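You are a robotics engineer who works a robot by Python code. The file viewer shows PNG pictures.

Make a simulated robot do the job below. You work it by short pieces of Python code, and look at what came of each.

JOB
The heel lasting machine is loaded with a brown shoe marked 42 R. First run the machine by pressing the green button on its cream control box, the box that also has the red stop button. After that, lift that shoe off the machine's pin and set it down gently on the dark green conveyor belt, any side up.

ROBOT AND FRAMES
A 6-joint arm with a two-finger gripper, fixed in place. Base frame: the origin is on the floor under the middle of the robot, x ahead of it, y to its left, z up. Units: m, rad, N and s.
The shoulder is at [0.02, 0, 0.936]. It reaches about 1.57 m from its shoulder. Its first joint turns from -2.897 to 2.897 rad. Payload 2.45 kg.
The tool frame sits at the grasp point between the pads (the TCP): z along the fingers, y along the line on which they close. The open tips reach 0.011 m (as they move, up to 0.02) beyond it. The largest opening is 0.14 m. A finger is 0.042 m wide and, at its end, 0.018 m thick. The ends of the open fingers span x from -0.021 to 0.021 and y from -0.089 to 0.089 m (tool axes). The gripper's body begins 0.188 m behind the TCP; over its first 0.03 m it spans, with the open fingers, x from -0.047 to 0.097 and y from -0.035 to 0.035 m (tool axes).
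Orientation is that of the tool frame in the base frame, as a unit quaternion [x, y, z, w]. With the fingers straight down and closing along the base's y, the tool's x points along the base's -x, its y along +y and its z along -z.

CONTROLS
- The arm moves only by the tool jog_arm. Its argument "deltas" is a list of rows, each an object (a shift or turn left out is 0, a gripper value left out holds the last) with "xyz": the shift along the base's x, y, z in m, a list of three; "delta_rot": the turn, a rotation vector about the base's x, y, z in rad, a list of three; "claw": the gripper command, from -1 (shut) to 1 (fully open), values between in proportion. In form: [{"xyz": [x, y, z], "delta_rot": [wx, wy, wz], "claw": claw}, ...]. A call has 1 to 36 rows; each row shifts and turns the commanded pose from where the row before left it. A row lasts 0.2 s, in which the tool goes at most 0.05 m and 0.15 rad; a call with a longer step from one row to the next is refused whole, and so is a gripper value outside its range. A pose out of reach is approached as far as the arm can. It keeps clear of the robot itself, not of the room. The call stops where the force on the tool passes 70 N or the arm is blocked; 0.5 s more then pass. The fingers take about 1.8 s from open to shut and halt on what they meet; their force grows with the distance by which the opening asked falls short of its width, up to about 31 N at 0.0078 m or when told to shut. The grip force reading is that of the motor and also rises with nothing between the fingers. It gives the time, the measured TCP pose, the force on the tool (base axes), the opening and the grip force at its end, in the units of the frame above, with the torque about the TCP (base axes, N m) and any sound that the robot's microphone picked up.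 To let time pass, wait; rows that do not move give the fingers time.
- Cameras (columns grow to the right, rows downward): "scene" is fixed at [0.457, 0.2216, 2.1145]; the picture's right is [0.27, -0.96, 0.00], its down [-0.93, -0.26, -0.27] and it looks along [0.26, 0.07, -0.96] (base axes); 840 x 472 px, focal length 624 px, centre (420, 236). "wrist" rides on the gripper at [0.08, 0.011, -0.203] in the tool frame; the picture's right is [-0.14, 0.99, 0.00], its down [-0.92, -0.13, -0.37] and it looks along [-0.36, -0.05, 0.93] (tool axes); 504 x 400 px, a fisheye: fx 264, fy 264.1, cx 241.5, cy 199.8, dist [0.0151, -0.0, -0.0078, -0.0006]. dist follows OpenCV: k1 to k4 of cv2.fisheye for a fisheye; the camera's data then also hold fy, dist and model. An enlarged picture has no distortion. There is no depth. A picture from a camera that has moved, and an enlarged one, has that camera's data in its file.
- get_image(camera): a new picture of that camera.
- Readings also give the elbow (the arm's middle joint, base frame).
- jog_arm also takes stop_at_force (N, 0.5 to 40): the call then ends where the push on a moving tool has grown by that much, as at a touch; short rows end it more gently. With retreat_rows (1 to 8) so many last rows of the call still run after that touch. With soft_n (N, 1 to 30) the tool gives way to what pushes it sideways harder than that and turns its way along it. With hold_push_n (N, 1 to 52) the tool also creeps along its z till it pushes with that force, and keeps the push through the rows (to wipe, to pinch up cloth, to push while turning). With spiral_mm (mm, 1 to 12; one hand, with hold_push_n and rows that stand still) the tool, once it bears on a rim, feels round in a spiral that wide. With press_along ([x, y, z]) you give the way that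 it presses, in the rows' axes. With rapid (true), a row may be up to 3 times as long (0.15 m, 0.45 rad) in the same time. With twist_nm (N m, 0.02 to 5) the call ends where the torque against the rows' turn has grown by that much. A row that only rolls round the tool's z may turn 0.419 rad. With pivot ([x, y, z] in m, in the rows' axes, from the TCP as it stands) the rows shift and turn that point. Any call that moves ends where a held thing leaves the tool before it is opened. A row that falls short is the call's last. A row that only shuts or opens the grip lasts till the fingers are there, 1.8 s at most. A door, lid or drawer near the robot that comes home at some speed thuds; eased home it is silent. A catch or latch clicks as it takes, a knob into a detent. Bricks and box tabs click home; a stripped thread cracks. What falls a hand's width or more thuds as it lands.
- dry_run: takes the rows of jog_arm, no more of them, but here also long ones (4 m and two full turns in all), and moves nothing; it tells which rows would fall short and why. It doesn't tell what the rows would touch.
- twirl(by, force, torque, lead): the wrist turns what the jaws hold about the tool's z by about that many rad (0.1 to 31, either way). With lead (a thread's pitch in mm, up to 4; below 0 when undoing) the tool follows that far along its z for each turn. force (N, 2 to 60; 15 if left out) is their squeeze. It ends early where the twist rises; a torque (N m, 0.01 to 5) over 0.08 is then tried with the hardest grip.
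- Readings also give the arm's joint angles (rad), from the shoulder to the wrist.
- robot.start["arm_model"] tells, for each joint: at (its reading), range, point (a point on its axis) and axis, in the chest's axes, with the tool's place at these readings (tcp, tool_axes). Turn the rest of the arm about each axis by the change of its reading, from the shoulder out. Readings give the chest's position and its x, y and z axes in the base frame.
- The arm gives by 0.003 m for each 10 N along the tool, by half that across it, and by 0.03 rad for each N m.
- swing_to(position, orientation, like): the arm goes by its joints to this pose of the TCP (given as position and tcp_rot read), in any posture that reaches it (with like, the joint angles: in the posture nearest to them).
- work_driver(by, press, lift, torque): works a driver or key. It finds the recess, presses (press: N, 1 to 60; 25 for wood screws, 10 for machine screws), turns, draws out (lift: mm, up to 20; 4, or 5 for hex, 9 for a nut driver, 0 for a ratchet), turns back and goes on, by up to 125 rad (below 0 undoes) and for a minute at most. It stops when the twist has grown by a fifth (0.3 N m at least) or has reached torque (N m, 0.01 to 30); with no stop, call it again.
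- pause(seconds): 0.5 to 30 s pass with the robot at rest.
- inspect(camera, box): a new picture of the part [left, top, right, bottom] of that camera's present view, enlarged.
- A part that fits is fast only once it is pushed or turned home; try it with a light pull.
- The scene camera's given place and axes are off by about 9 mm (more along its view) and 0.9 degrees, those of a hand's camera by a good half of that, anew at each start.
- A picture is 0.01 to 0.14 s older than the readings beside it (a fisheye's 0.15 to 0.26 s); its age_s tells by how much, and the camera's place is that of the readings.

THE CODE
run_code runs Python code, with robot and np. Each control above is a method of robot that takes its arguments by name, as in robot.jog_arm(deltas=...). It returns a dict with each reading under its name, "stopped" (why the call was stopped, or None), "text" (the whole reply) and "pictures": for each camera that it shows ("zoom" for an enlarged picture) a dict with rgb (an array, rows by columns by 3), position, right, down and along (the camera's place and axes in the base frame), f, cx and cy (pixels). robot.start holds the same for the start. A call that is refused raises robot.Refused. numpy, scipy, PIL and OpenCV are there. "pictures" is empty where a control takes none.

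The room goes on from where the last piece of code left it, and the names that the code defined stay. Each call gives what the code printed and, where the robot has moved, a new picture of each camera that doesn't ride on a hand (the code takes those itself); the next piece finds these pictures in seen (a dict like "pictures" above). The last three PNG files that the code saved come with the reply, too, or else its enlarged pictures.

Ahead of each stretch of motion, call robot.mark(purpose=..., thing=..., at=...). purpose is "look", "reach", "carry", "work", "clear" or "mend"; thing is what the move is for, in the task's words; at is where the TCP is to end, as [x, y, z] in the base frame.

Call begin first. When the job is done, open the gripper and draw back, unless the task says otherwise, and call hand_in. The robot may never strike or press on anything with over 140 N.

Request:
begin()

```text
The code runs in /workdir/runs/start0.
clock: 0.0
position: [0.7544, 0.1181, 1.1382]
tcp_rot: [0.001, 1.0, 0.0, 0.001]
wrist_force: [0.8, 0.2, 1.0]
wrist_torque: [-0.01, 0.01, 0.01]
width: 0.14
finger_force: 0.0
joint angles: [-0.161, 0.237, 0.0, 1.689, 0.0, 1.215, 0.159]
elbow: [0.2277, 0.0317, 1.6032]
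chest position: [-0.0006, 0.001, 0.9361]
chest axes: [[1.0, -0.0004, -0.0001], [0.0004, 1.0, 0.0], [0.0001, 0.0, 1.0]]
at 0 s; pictures: scene
```

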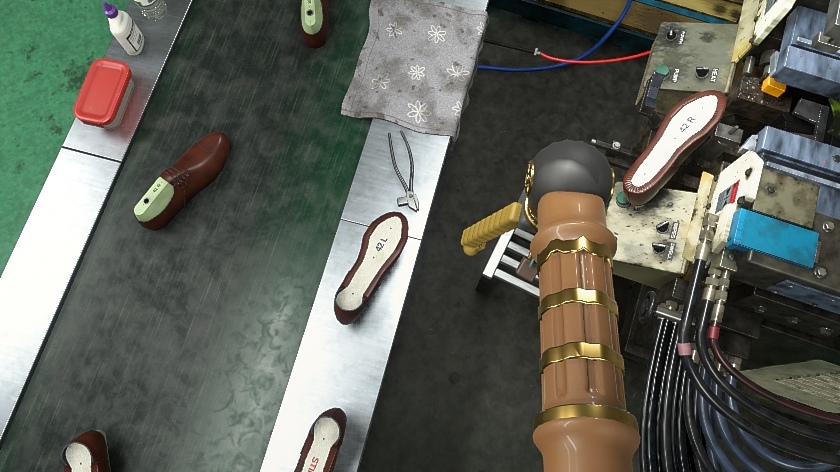

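```python
print(robot.start.keys())
for k,v in robot.start.items():
    if k not in('pictures','text'): print(k,v)
p=robot.start['pictures']['scene']
print({k:v for k,v in p.items() if k!='rgb'})
from PIL import Image
w=robot.get_image(camera='wrist')
print({k:v for k,v in w['pictures']['wrist'].items() if k!='rgb'})
Image.fromarray(w['pictures']['wrist']['rgb']).resize((1008,800),Image.LANCZOS).save('w.png')
z=robot.inspect(camera='scene',box=[560,0,840,300])
Image.fromarray(z['pictures']['zoom']['rgb']).save('z1.png')
z=robot.inspect(camera='scene',box=[590,160,730,290])
Image.fromarray(z['pictures']['zoom']['rgb']).save('z2.png')
print({k:v for k,v in z['pictures']['zoom'].items() if k!='rgb'}, z['pictures']['zoom']['rgb'].shape)
```

```text
dict_keys(['stopped', 'text', 'clock', 'position', 'tcp_rot', 'wrist_force', 'wrist_torque', 'width', 'finger_force', 'joint angles', 'elbow', 'chest position', 'chest axes', 'pictures', 'arm_model'])
stopped None
clock 0.0
position [0.7544, 0.1181, 1.1382]
tcp_rot [0.001, 1.0, 0.0, 0.001]
wrist_force [0.8, 0.2, 1.0]
wrist_torque [-0.01, 0.01, 0.01]
width 0.14
finger_force 0.0
joint angles [-0.161, 0.237, 0.0, 1.689, 0.0, 1.215, 0.159]
elbow [0.2277, 0.0317, 1.6032]
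chest position [-0.0006, 0.001, 0.9361]
chest axes [[1.0, -0.0004, -0.0001], [0.0004, 1.0, 0.0], [0.0001, 0.0, 1.0]]
arm_model {'at': [-0.16022, 0.23719, 0.0, 1.68878, 0.00035, 1.2144, 0.159], 'range': [[-2.86234, 2.86234], [-1.46608, 2.05949], [0.0, 0.0], [0.03491, 2.56563], [-2.86234, 2.86234], [-2.00713, 2.00713], [-3.00197, 3.00197]], 'point': [[0.0199, 0.0, -0.2169], [0.0199, 0.0, 0.0003], [0.0686, 0.0078, 0.2044], [0.2284, 0.0336, 0.6694], [0.4078, 0.0626, 0.6533], [0.754, 0.1185, 0.5233], [0.7541, 0.1186, 0.4533]], 'axis': [[0.0001, 0.0, -1.0], [-0.1595, 0.9872, 0.0], [0.0, 0.0, 0.0], [-0.1595, 0.9872, 0.0], [0.9257, 0.1495, -0.3476], [-0.1593, 0.9872, 0.0004], [0.0014, 0.0006, -1.0]], 'slides': [False, False, False, False, False, False, False], 'tcp': [0.7544, 0.1187, 0.2033], 'tool_axes': [[-1.0, -0.0009, -0.0014], [-0.0009, 1.0, 0.0006], [0.0014, 0.0006, -1.0]]}
{'position': array([0.457 , 0.2216, 2.1145]), 'right': array([ 0.269 , -0.9631,  0.    ]), 'down': array([-0.9269, -0.2589, -0.2718]), 'along': array([ 0.2618,  0.0731, -0.9624]), 'f': 624.0, 'cx': 420.0, 'cy': 236.0, 'age_s': 0.035}
{'position': array([0.6746, 0.1295, 1.3417]), 'right': array([0.1365, 0.9907, 0.0017]), 'down': array([ 0.9201, -0.1273,  0.3703]), 'along': array([ 0.3671, -0.049 , -0.9289]), 'f': 264.0, 'cx': 241.5, 'cy': 199.8, 'fy': 264.1, 'dist': array([ 0.0151, -0.    , -0.0078, -0.0006]), 'model': 'fisheye', 'age_s': 0.239}
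{'position': array([0.457 , 0.2216, 2.1145]), 'right': array([ 0.269 , -0.9631,  0.    ]), 'down': array([-0.9269, -0.2589, -0.2718]), 'along': array([ 0.2618,  0.0731, -0.9624]), 'f': 2265.5, 'cx': -451.4, 'cy': 275.9, 'age_s': 0.035} (472, 840, 3)
at 0 s; pictures: w.png, z1.png, z2.png
```

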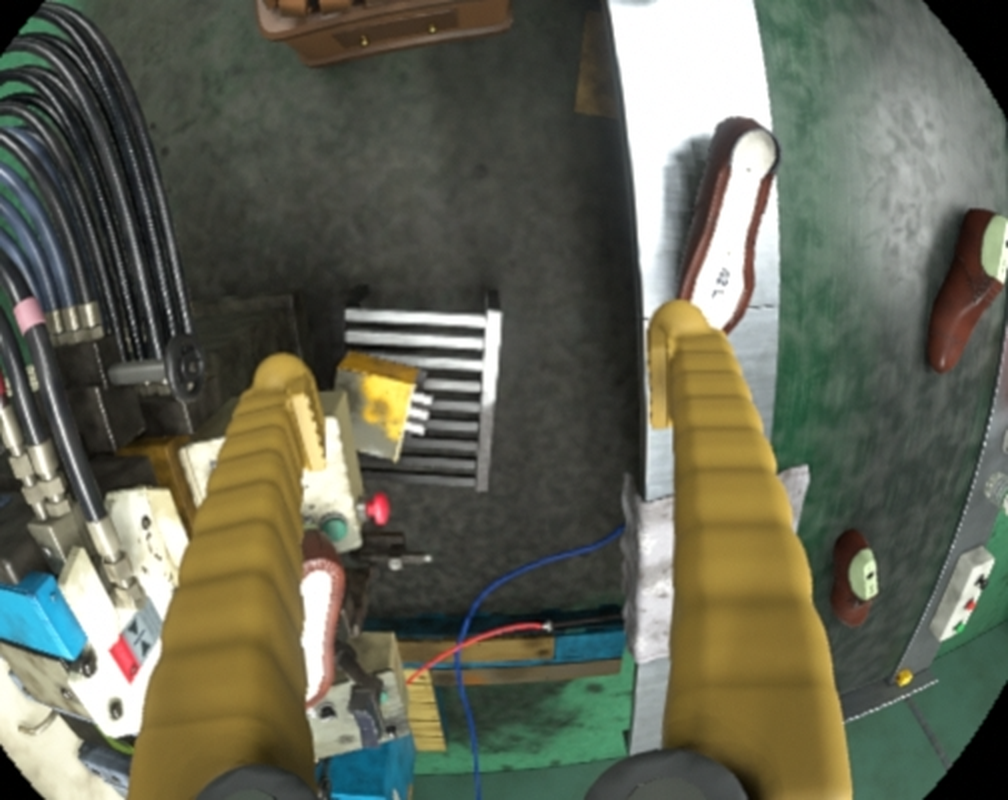

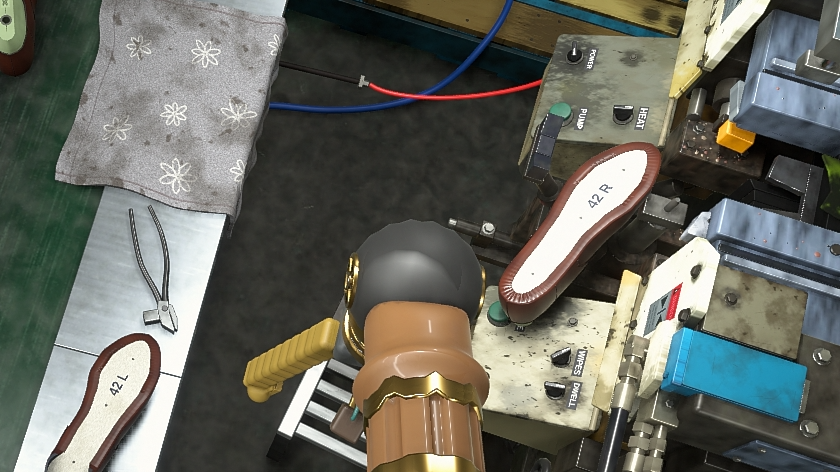

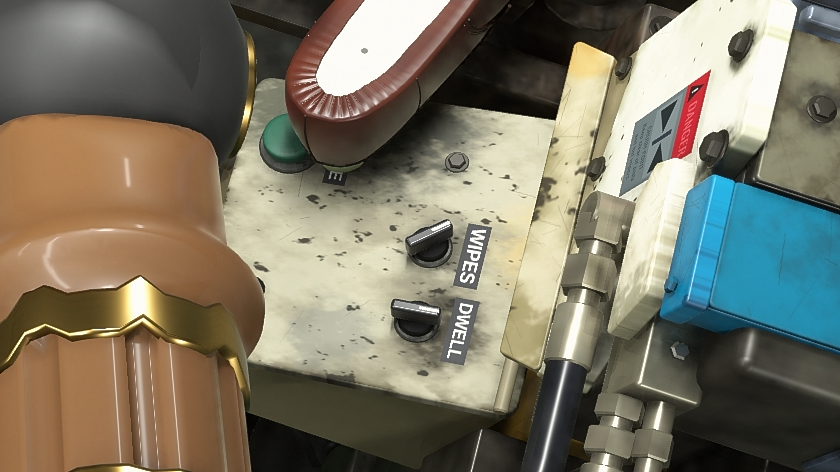

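```python
import cv2
def ray(p,u,v):
    if p.get('model')=='fisheye':
        K=np.array([[p['f'],0,p['cx']],[0,p['fy'],p['cy']],[0,0,1]])
        x,y=cv2.fisheye.undistortPoints(np.array([[[u,v]]],float),K,np.array(p['dist'],float))[0,0]
    else:
        x=(u-p['cx'])/p['f']; y=(v-p['cy'])/p.get('fy',p['f'])
    d=np.array(p['along'])+x*np.array(p['right'])+y*np.array(p['down'])
    return np.array(p['position']),d/np.linalg.norm(d)
def tri(*rs):
    A=np.zeros((3,3));b=np.zeros(3)
    for o,d in rs:
        M=np.eye(3)-np.outer(d,d);A+=M;b+=M@o
    X=np.linalg.solve(A,b)
    return X,[float(np.linalg.norm(np.cross(X-o,d))) for o,d in rs]
def atz(r,z):
    o,d=r; return o+d*(z-o[2])/d[2]
def proj(p,X):
    d=np.array(X)-p['position']
    c=np.array([d@p['right'],d@p['down'],d@p['along']])
    if p.get('model')=='fisheye':
        K=np.array([[p['f'],0,p['cx']],[0,p['fy'],p['cy']],[0,0,1]])
        return cv2.fisheye.distortPoints(np.array([[c[:2]/c[2]]]),K,np.array(p['dist'],float))[0,0]
    return np.array([p['cx']+p['f']*c[0]/c[2],p['cy']+p.get('fy',p['f'])*c[1]/c[2]])
def zoom(cam,box,name):
    z=robot.inspect(camera=cam,box=box)['pictures']['zoom']
    Image.fromarray(z['rgb']).save(name); 
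    print(name,z['rgb'].shape,{k:v for k,v in z.items() if k!='rgb'})
    return z
np.set_printoptions(precision=4,suppress=True)
W0=w['pictures']['wrist']; S0=robot.start['pictures']['scene']
zw1=zoom('wrist',[120,200,240,380],'a.png')
zw2=zoom('wrist',[140,230,220,300],'b.png')
zs1=zoom('scene',[600,70,760,220],'c.png')
```

```text
a.png (504, 504, 3) {'position': array([0.6746, 0.1295, 1.3417]), 'right': array([0.1365, 0.9907, 0.0017]), 'down': array([ 0.9201, -0.1273,  0.3703]), 'along': array([ 0.3671, -0.049 , -0.9289]), 'f': 571.6, 'cx': 423.7, 'cy': -0.8, 'age_s': 0.239}
b.png (504, 504, 3) {'position': array([0.6746, 0.1295, 1.3417]), 'right': array([0.1365, 0.9907, 0.0017]), 'down': array([ 0.9201, -0.1273,  0.3703]), 'along': array([ 0.3671, -0.049 , -0.9289]), 'f': 1470.9, 'cx': 624.2, 'cy': -141.1, 'age_s': 0.239}
c.png (472, 840, 3) {'position': array([0.457 , 0.2216, 2.1145]), 'right': array([ 0.269 , -0.9631,  0.    ]), 'down': array([-0.9269, -0.2589, -0.2718]), 'along': array([ 0.2618,  0.0731, -0.9624]), 'f': 1963.4, 'cx': -398.1, 'cy': 522.3, 'age_s': 0.035}
at 0 s; pictures: a.png, b.png, c.png
```

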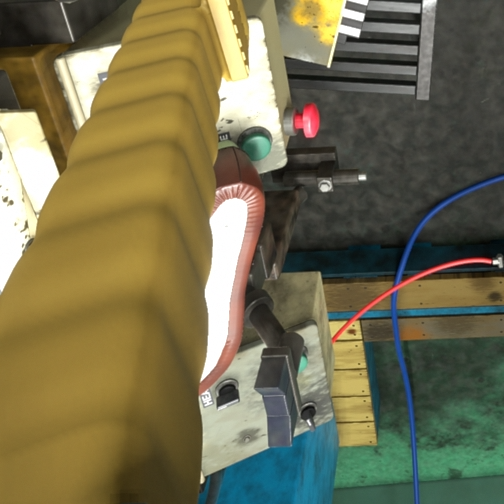

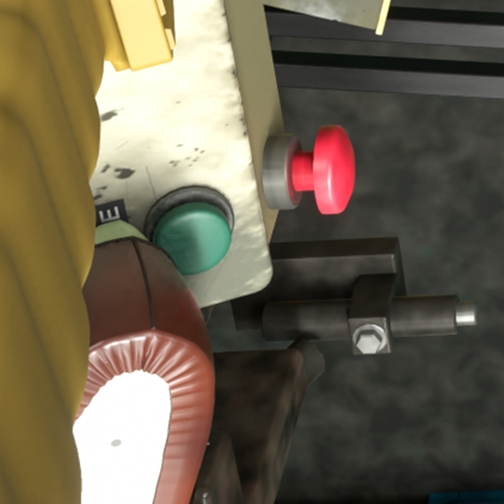

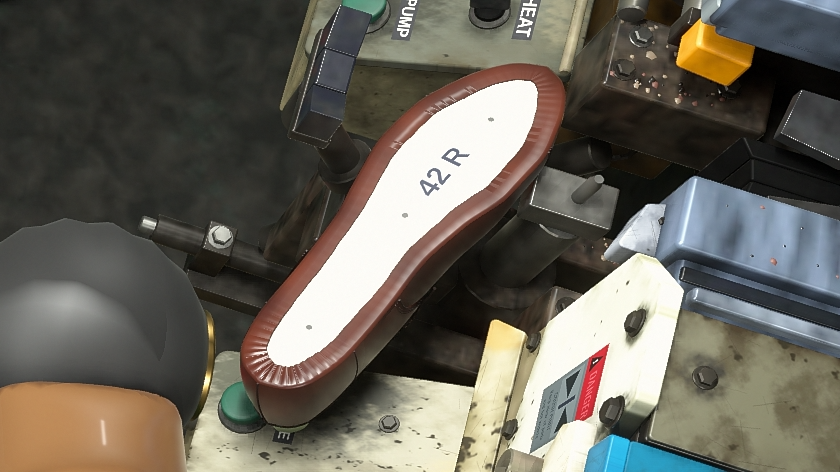

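```python
z2=z['pictures']['zoom']
print('button',tri(ray(z2,287,138),ray(zw2,194,238)))
print('tack heel',tri(ray(zs1,309,327),ray(zw2,116,442)))
print('heel back',tri(ray(zs1,264,389),ray(zw2,153,330)))
print('bolt',tri(ray(zs1,220,234),ray(zw2,370,339)))
print('rod end',tri(ray(zs1,144,226),ray(zw2,475,315)))
print('heat knob',tri(ray(zs1,489,3),ray(zw1,228,395)))
print('toe rest',tri(ray(zs1,314,110),ray(zw1,275,385)))
print('42L',tri(ray(S0,381,246),ray(W0,361,142)))
print('shoe on belt hole',tri(ray(S0,146,201),ray(W0,503,122)))
print('seam R edge',tri(ray(S0,422,238),ray(W0,322,160)))
print('seam L edge',tri(ray(S0,341,219),ray(W0,388,153)))
zs2=zoom('scene',[100,0,480,330],'a.png')
zw3=zoom('wrist',[300,30,504,330],'b.png')
```

```text
button (array([ 0.9818, -0.071 ,  0.8893]), [0.0014749615878623212, 0.0014749615878622134])
tack heel (array([ 1.0149, -0.0876,  0.9542]), [0.00207898724084704, 0.002078987240847102])
heel back (array([ 0.9673, -0.0647,  0.9567]), [0.0011373823797419635, 0.001137382379741858])
bolt (array([ 1.2096, -0.083 ,  0.6724]), [0.004671007963750055, 0.0046710079637501106])
rod end (array([ 1.203 , -0.0231,  0.6689]), [0.0035876432745017292, 0.0035876432745018125])
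heat knob (array([ 1.3185, -0.1858,  0.8907]), [0.004521089368882007, 0.004521089368882035])
toe rest (array([ 1.1228, -0.0501,  1.0234]), [0.004743226444109741, 0.00474322644410942])
42L (array([0.7933, 0.4063, 0.7393]), [0.008677401504666117, 0.008677401504666319])
shoe on belt hole (array([0.7437, 0.9484, 0.7695]), [0.00866548324689022, 0.008665483246890177])
seam R edge (array([0.8542, 0.3262, 0.6589]), [0.004610986252309294, 0.0046109862523090244])
seam L edge (array([0.8477, 0.5279, 0.6685]), [0.007394354026646876, 0.007394354026646797])
a.png (472, 840, 3) {'position': array([0.457 , 0.2216, 2.1145]), 'right': array([ 0.269 , -0.9631,  0.    ]), 'down': array([-0.9269, -0.2589, -0.2718]), 'along': array([ 0.2618,  0.0731, -0.9624]), 'f': 892.5, 'cx': 600.7, 'cy': 337.6, 'age_s': 0.035}
b.png (504, 504, 3) {'position': array([0.6746, 0.1295, 1.3417]), 'right': array([0.1365, 0.9907, 0.0017]), 'down': array([ 0.9201, -0.1273,  0.3703]), 'along': array([ 0.3671, -0.049 , -0.9289]), 'f': 166.2, 'cx': 147.3, 'cy': 356.3, 'age_s': 0.239}
at 0 s; pictures: a.png, b.png
```

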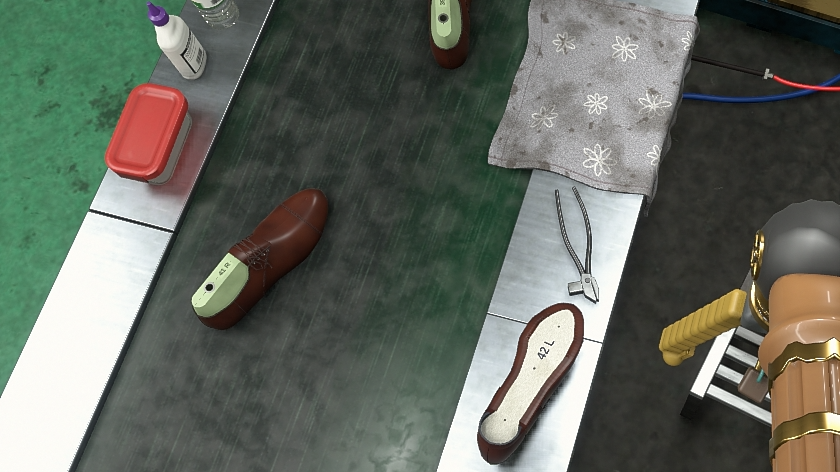

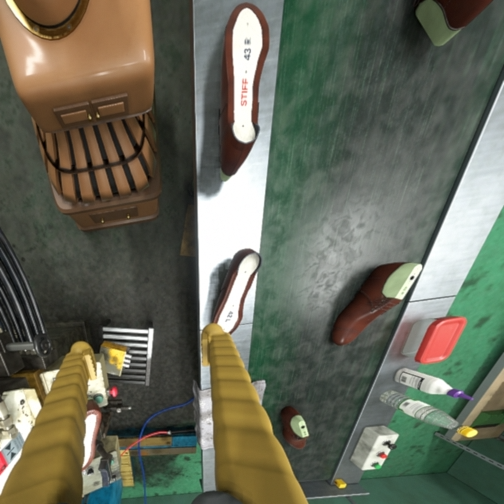

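```python
def plane(p,a,b):
    n=np.cross(ray(p,*a)[1],ray(p,*b)[1]);return n/np.linalg.norm(n)
def unit(v): v=np.array(v,float);return v/np.linalg.norm(v)
n1=plane(z2,(556,120),(497,412))
e1=unit(np.cross(n1,[0,0,1]));print('along',e1)
for a,b in [((250,358),(497,412)),((430,103),(556,120))]:
    n2=plane(z2,a,b)
    e2=unit(np.cross(n2,e1));print('slope',e2,'normal',np.cross(e1,e2))
n3=plane(zw2,(222,0),(272,275)); print('wrist along',unit(np.cross(n3,[0,0,1])))
n4=plane(zw2,(205,307),(262,291)); print('wrist slope',unit(np.cross(n4,unit(np.cross(n3,[0,0,1])))))
# conveyor edge
print(unit(np.cross(plane(S0,(422,238),(360,468)),[0,0,1])))
zs3=zoom('scene',[610,150,690,230],'a.png')
zs4=zoom('scene',[640,80,740,180],'b.png')
zw4=zoom('wrist',[130,250,230,380],'c.png')
```

```text
along [ 0.9996 -0.0296  0.    ]
slope [-0.0287 -0.9702  0.2407] normal [-0.0071 -0.2406 -0.9706]
slope [-0.0278 -0.937   0.3481] normal [-0.0103 -0.348  -0.9374]
wrist along [-0.9971  0.0757  0.    ]
wrist slope [-0.0704 -0.9282  0.3654]
[ 0.9998  0.0175 -0.    ]
a.png (472, 840, 3) {'position': array([0.457 , 0.2216, 2.1145]), 'right': array([ 0.269 , -0.9631,  0.    ]), 'down': array([-0.9269, -0.2589, -0.2718]), 'along': array([ 0.2618,  0.0731, -0.9624]), 'f': 3681.5, 'cx': -937.0, 'cy': 507.4, 'age_s': 0.035}
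b.png (472, 840, 3) {'position': array([0.457 , 0.2216, 2.1145]), 'right': array([ 0.269 , -0.9631,  0.    ]), 'down': array([-0.9269, -0.2589, -0.2718]), 'along': array([ 0.2618,  0.0731, -0.9624]), 'f': 2945.2, 'cx': -854.4, 'cy': 736.3, 'age_s': 0.035}
c.png (504, 504, 3) {'position': array([0.6746, 0.1295, 1.3417]), 'right': array([0.1365, 0.9907, 0.0017]), 'down': array([ 0.9201, -0.1273,  0.3703]), 'along': array([ 0.3671, -0.049 , -0.9289]), 'f': 744.5, 'cx': 468.4, 'cy': -143.6, 'age_s': 0.239}
at 0 s; pictures: a.png, b.png, c.png
```

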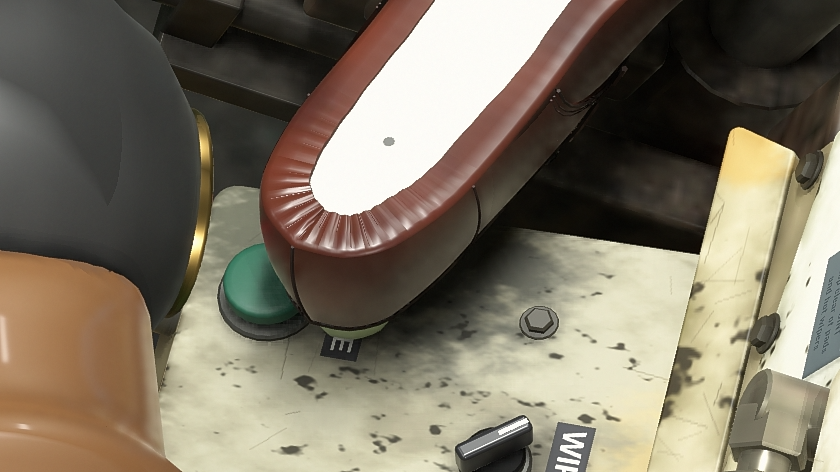

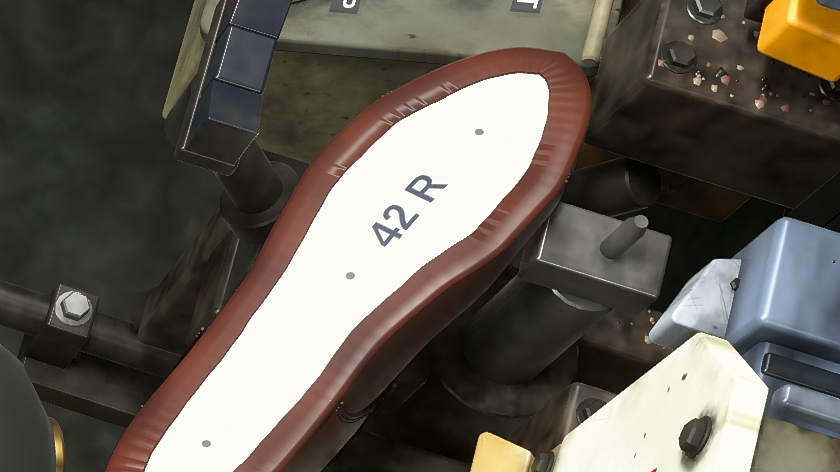

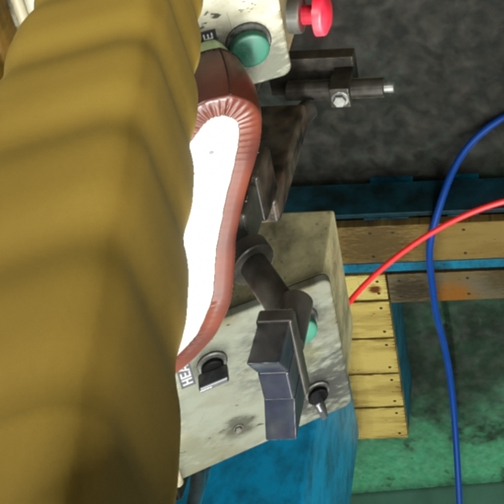

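```python
from scipy.spatial.transform import Rotation as Ro, Slerp
last=robot.start
def pose(r=None):
    r=r or last
    return np.array(r['position']),Ro.from_quat(r['tcp_rot'])
def frame(z,y):
    z=unit(z); y=np.array(y,float); y=unit(y-z*(y@z)); x=np.cross(y,z)
    return Ro.from_matrix(np.c_[x,y,z])
def rows_to(P,R,claw=None,v=0.035,wv=0.11,n=None,start=None):
    p0,r0=start or pose()
    d=np.array(P)-p0; rv=(R*r0.inv()).as_rotvec()
    if n is None: n=max(2,int(np.ceil(max(np.linalg.norm(d)/v,np.linalg.norm(rv)/wv)))+1)
    wts=np.ones(n); 
    if n>2: wts[0]=wts[-1]=0.5
    wts/=wts.sum()
    rows=[]
    for k in wts:
        r={'xyz':(d*k).tolist(),'delta_rot':(rv*k).tolist()}
        if claw is not None: r['claw']=claw
        rows.append(r)
    return rows
def jog(rows,**kw):
    global last
    last=robot.jog_arm(deltas=rows,**kw)
    print({k:last[k] for k in ('stopped','clock','position','tcp_rot','wrist_force','wrist_torque','width','finger_force')})
    if 'sound' in last['text'].lower() or last['stopped']: print(last['text'])
    return last
def wrist(name='w.png'):
    p=robot.get_image(camera='wrist')['pictures']['wrist']
    Image.fromarray(p['rgb']).resize((1008,800),Image.LANCZOS).save(name); return p
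a=np.radians(25)
R1=frame([0,-np.sin(a),-np.cos(a)],[np.sin(np.radians(12)),np.cos(np.radians(12)),0])
P1=[0.92,0.06,1.09]
rows=rows_to(P1,R1)
print(robot.dry_run(deltas=rows)['text'])
robot.mark(purpose='reach',thing='green button on the cream control box',at=P1)
jog(rows)
W1=wrist()
```

```text
every row is in reach
{'stopped': None, 'clock': 1.9, 'position': [0.9201, 0.0608, 1.0902], 'tcp_rot': [0.11, 0.97, -0.215, 0.024], 'wrist_force': [1.0, -0.3, 0.1], 'wrist_torque': [-0.03, -0.07, -0.01], 'width': 0.14, 'finger_force': 0.0}
at 2 s; pictures: scene, w.png
```

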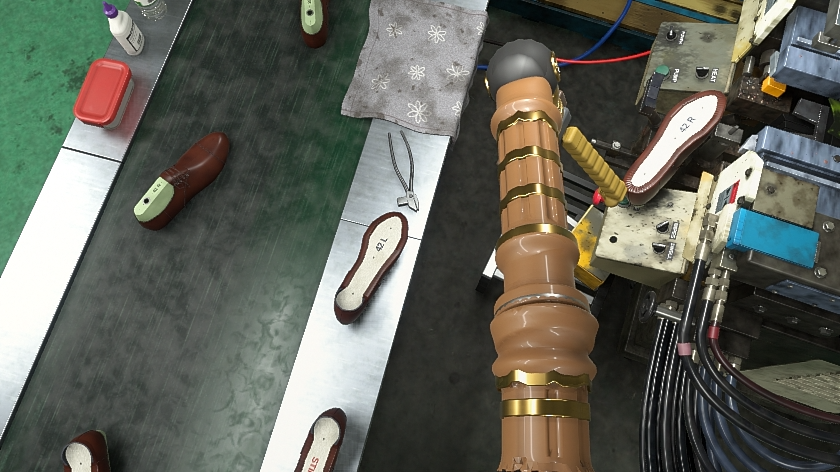

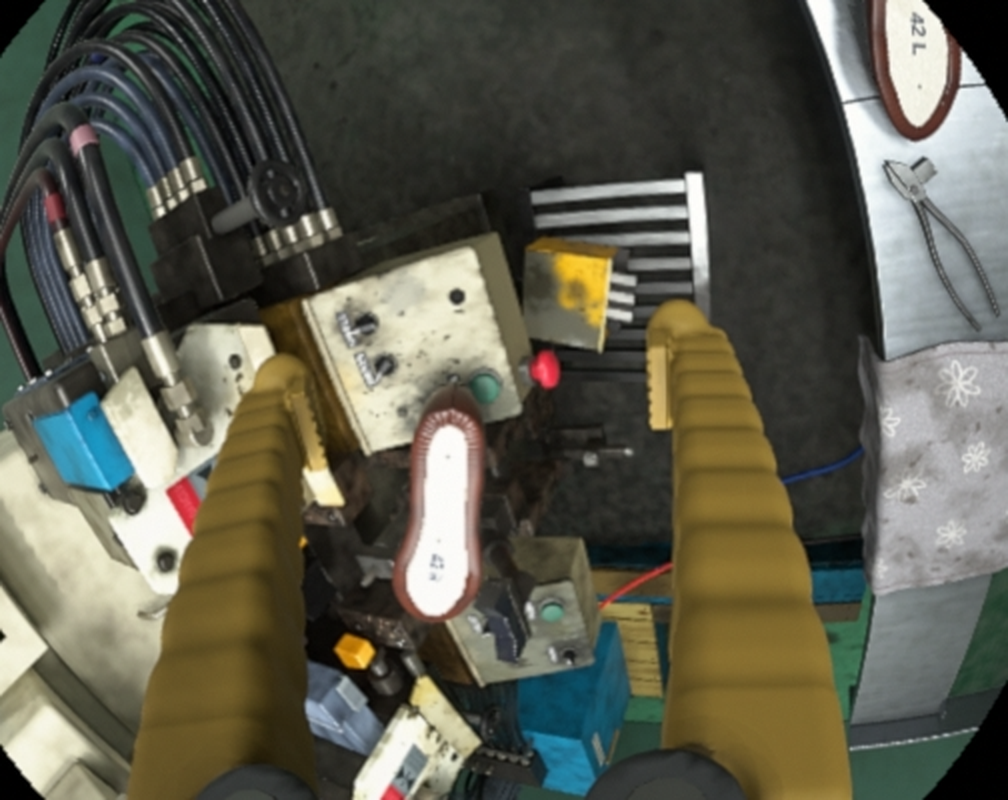

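```python
zA=zoom('wrist',[195,160,285,250],'a.png')
zB=zoom('wrist',[170,190,300,340],'b.png')
zC=zoom('wrist',[140,100,290,250],'c.png')
```

```text
a.png (504, 504, 3) {'position': array([0.8447, 0.1715, 1.262 ]), 'right': array([ 0.3548,  0.8477, -0.3944]), 'down': array([ 0.8698, -0.1446,  0.4717]), 'along': array([ 0.3428, -0.5104, -0.7887]), 'f': 1448.3, 'cx': 260.3, 'cy': 222.1, 'age_s': 0.231}
b.png (504, 504, 3) {'position': array([0.8447, 0.1715, 1.262 ]), 'right': array([ 0.3548,  0.8477, -0.3944]), 'down': array([ 0.8698, -0.1446,  0.4717]), 'along': array([ 0.3428, -0.5104, -0.7887]), 'f': 789.4, 'cx': 274.5, 'cy': 29.8, 'age_s': 0.231}
c.png (504, 504, 3) {'position': array([0.8447, 0.1715, 1.262 ]), 'right': array([ 0.3548,  0.8477, -0.3944]), 'down': array([ 0.8698, -0.1446,  0.4717]), 'along': array([ 0.3428, -0.5104, -0.7887]), 'f': 813.6, 'cx': 345.2, 'cy': 339.2, 'age_s': 0.231}
at 2 s; pictures: a.png, b.png, c.png
```

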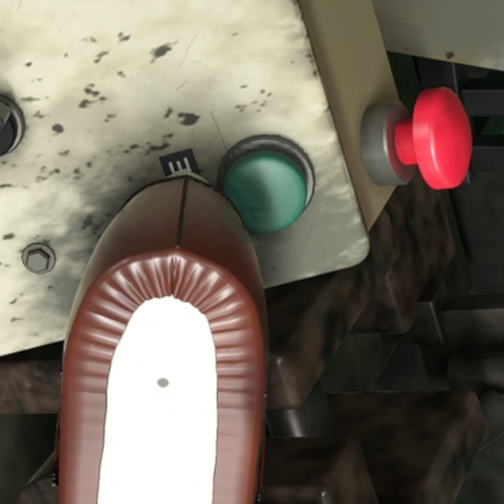

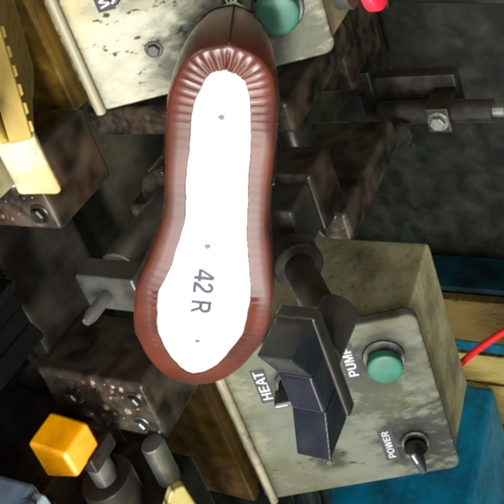

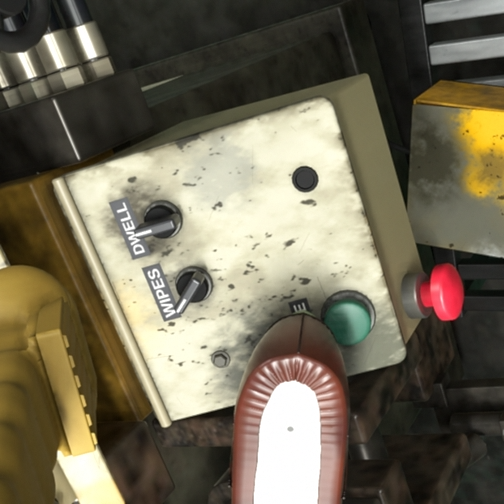

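```python
def T(name,*obs):
    rs=[ray(*o) for o in obs]
    X,e=tri(*rs); print(name,X,np.round(e,4)); return X
btn=T('button ww',(zw2,194,238),(zA,265,193))
T('button all',(zw2,194,238),(zA,265,193),(z2,287,138))
T('button sw',(zA,265,193),(z2,287,138))
T('tack heel ww',(zw2,116,442),(zA,163,382))
T('tack heel sw',(zs3,389,141),(zA,163,382))
T('seam top ww',(zw2,153,330),(zA,179,247))
T('seam top sw',(zs3,293,248),(zA,179,247))
T('seam bot ww',(zw2,133,239),(zA,186,177))
T('seam bot sw',(zs3,311,322),(zA,186,177))
T('E ww',(zw2,110,213),(zA,178,163))
T('E sw',(zs3,342,347),(zA,178,163))
T('bolt sw',(zs3,539,320),(zA,38,259))
T('tack mid sw',(zs4,350,275),(zB,207,246))
T('tack toe sw',(zs4,479,132),(zB,198,341))
T('pin tip sw',(zs4,641,221),(zB,88,321))
T('pin base sw',(zs4,611,248),(zB,104,297))
T('rod bolt ww',(zw2,370,339),(zB,438,122))
T('rod bolt sw',(zs1,220,234),(zB,438,122))
T('pump',(S0,661,71),(zB,384,366))
T('toe rest',(zs1,314,110),(zB,300,352))
```

```text
button ww [ 1.0185 -0.0973  0.8347] [0.001 0.001]
button all [ 1.0007 -0.0803  0.8618] [0.0042 0.007  0.0065]
button sw [ 0.9994 -0.0762  0.8666] [0.0063 0.0063]
tack heel ww [ 1.0443 -0.1092  0.9197] [0.0005 0.0005]
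tack heel sw [ 1.0253 -0.0883  0.945 ] [0.0041 0.0041]
seam top ww [ 0.9987 -0.084   0.9164] [0.0001 0.0001]
seam top sw [ 0.983  -0.0663  0.938 ] [0.0054 0.0054]
seam bot ww [ 0.9959 -0.1077  0.8633] [0.0004 0.0004]
seam bot sw [ 0.9817 -0.0912  0.8844] [0.006 0.006]
E ww [ 0.9995 -0.1265  0.8377] [0.0005 0.0005]
E sw [ 0.9862 -0.1103  0.8582] [0.0058 0.0058]
bolt sw [ 1.0042 -0.1688  0.8816] [0.005 0.005]
tack mid sw [ 1.1085 -0.1297  0.9593] [0.0022 0.0022]
tack toe sw [ 1.186  -0.1707  0.9647] [0.0014 0.0014]
pin tip sw [ 1.1519 -0.236   0.9837] [0.0019 0.0019]
pin base sw [ 1.1473 -0.2326  0.9658] [0.0023 0.0023]
rod bolt ww [ 1.256  -0.1075  0.613 ] [0.0011 0.0011]
rod bolt sw [ 1.2006 -0.0726  0.6977] [0.0024 0.0024]
pump [ 1.3046 -0.1002  0.8762] [0.0021 0.0021]
toe rest [ 1.1293 -0.0469  1.0169] [0.0008 0.0008]
at 2 s; pictures: none, as the robot has not moved
```

```python
def zoomg(cam,box,name,g=0.55,scale=2):
    z=robot.inspect(camera=cam,box=box)['pictures']['zoom']
    im=(255*(z['rgb']/255.)**g).astype(np.uint8)
    im=Image.fromarray(im); im=im.resize((im.width*scale,im.height*scale),Image.LANCZOS); im.save(name)
    print(name,z['rgb'].shape,z['f'],z['cx'],z['cy']); return z
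zD=zoomg('wrist',[165,215,285,335],'a.png')
zE=zoomg('scene',[630,100,770,200],'b.png')
zF=zoomg('scene',[580,0,840,260],'c.png')
```

```text
a.png (504, 504, 3) 970.1 322.0 -56.0
b.png (472, 840, 3) 2945.2 -901.6 641.9
c.png (472, 840, 3) 1132.8 77.5 428.4
at 2 s; pictures: a.png, b.png, c.png
```

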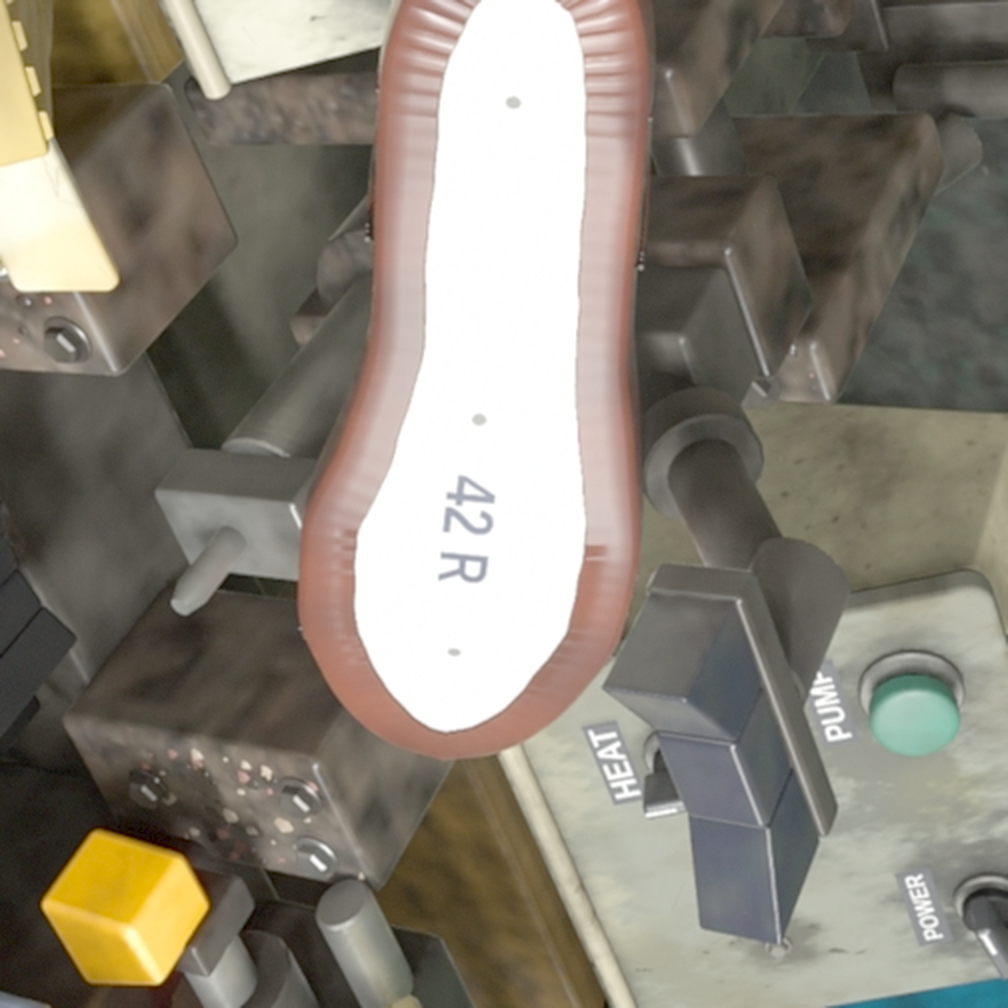

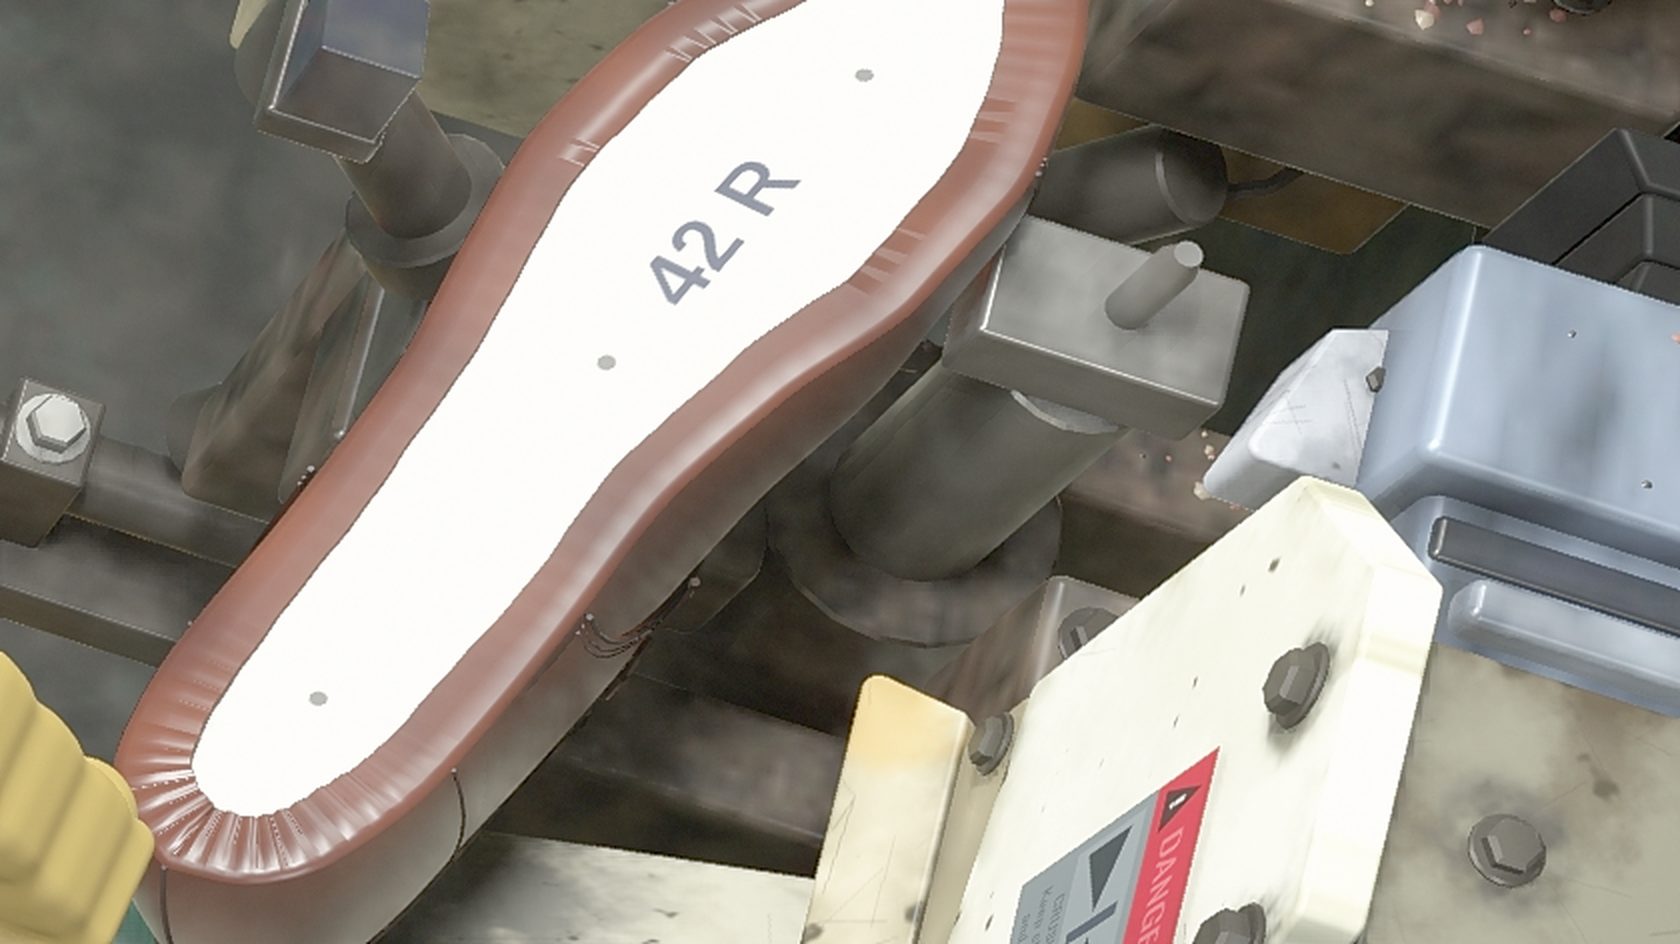

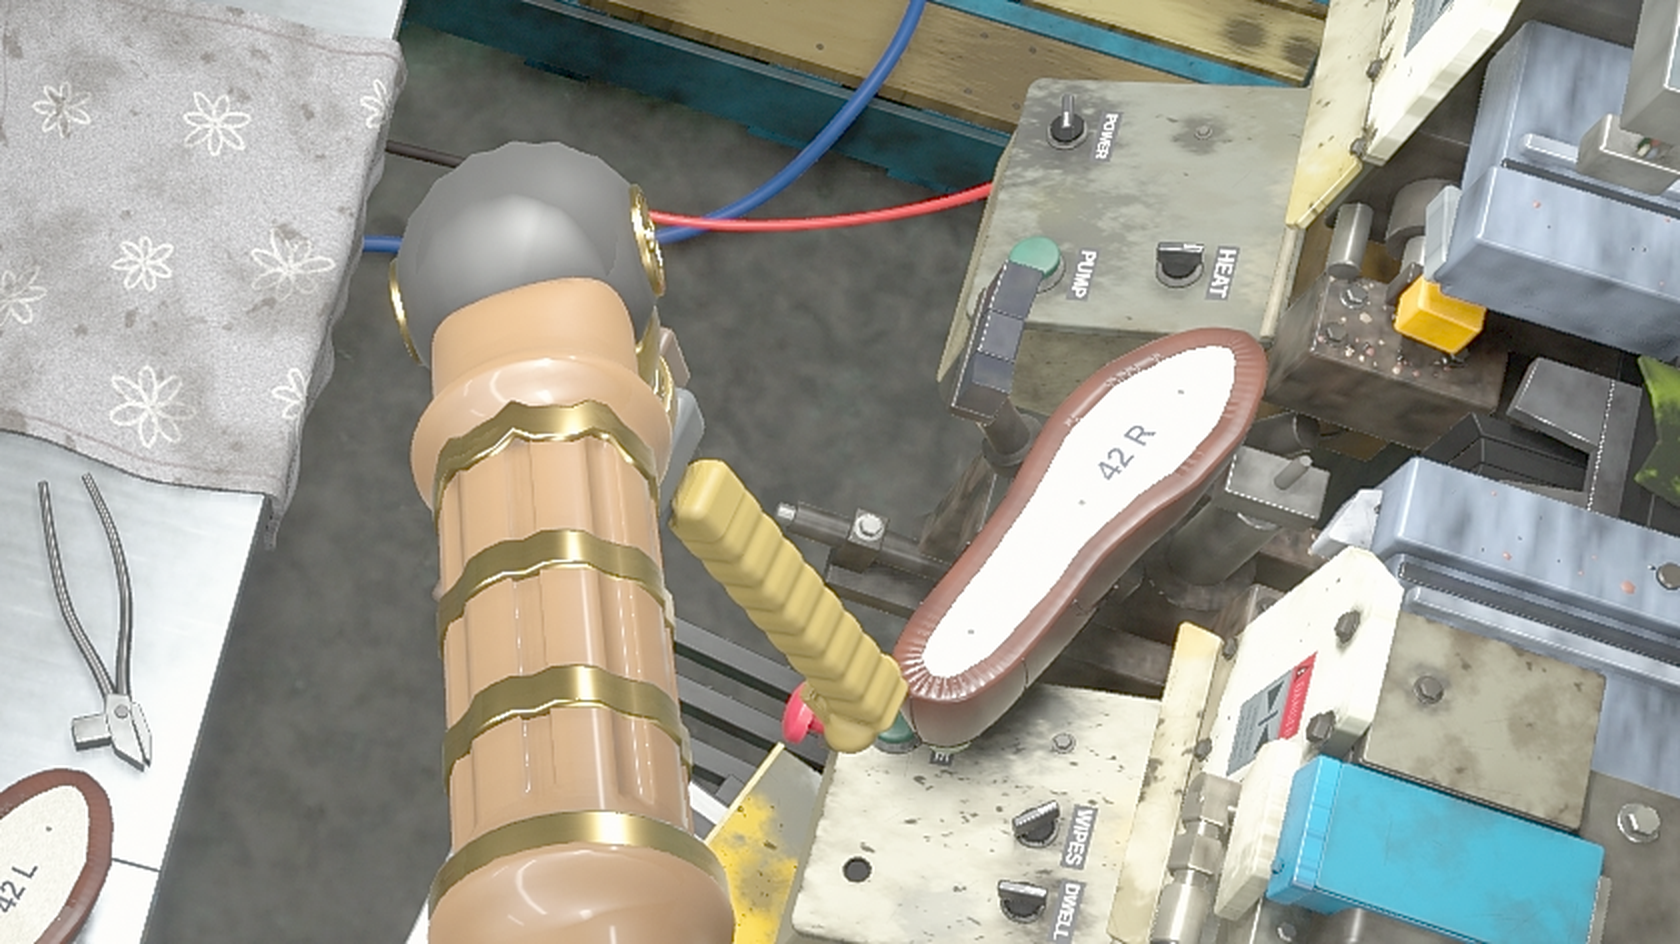

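```python
zG=zoomg('scene',[120,125,245,240],'a.png',g=0.7)
zH=zoomg('scene',[270,0,360,60],'b.png',g=0.7)
zI=zoomg('scene',[320,205,420,330],'c.png',g=0.9)
W1b=robot.get_image(camera='wrist')['pictures']['wrist']
print(cv2.phaseCorrelate(W1['rgb'].mean(2)[100:330,160:320],W1b['rgb'].mean(2)[100:330,160:320]))
```

```text
a.png (472, 840, 3) 2561.0 1394.8 455.6
b.png (472, 840, 3) 4908.6 1246.0 1856.5
c.png (472, 840, 3) 2356.1 608.8 117.1
((-0.0023020251594658703, 0.0017670580508024614), 0.997945615785543)
at 2 s; pictures: a.png, b.png, c.png
```

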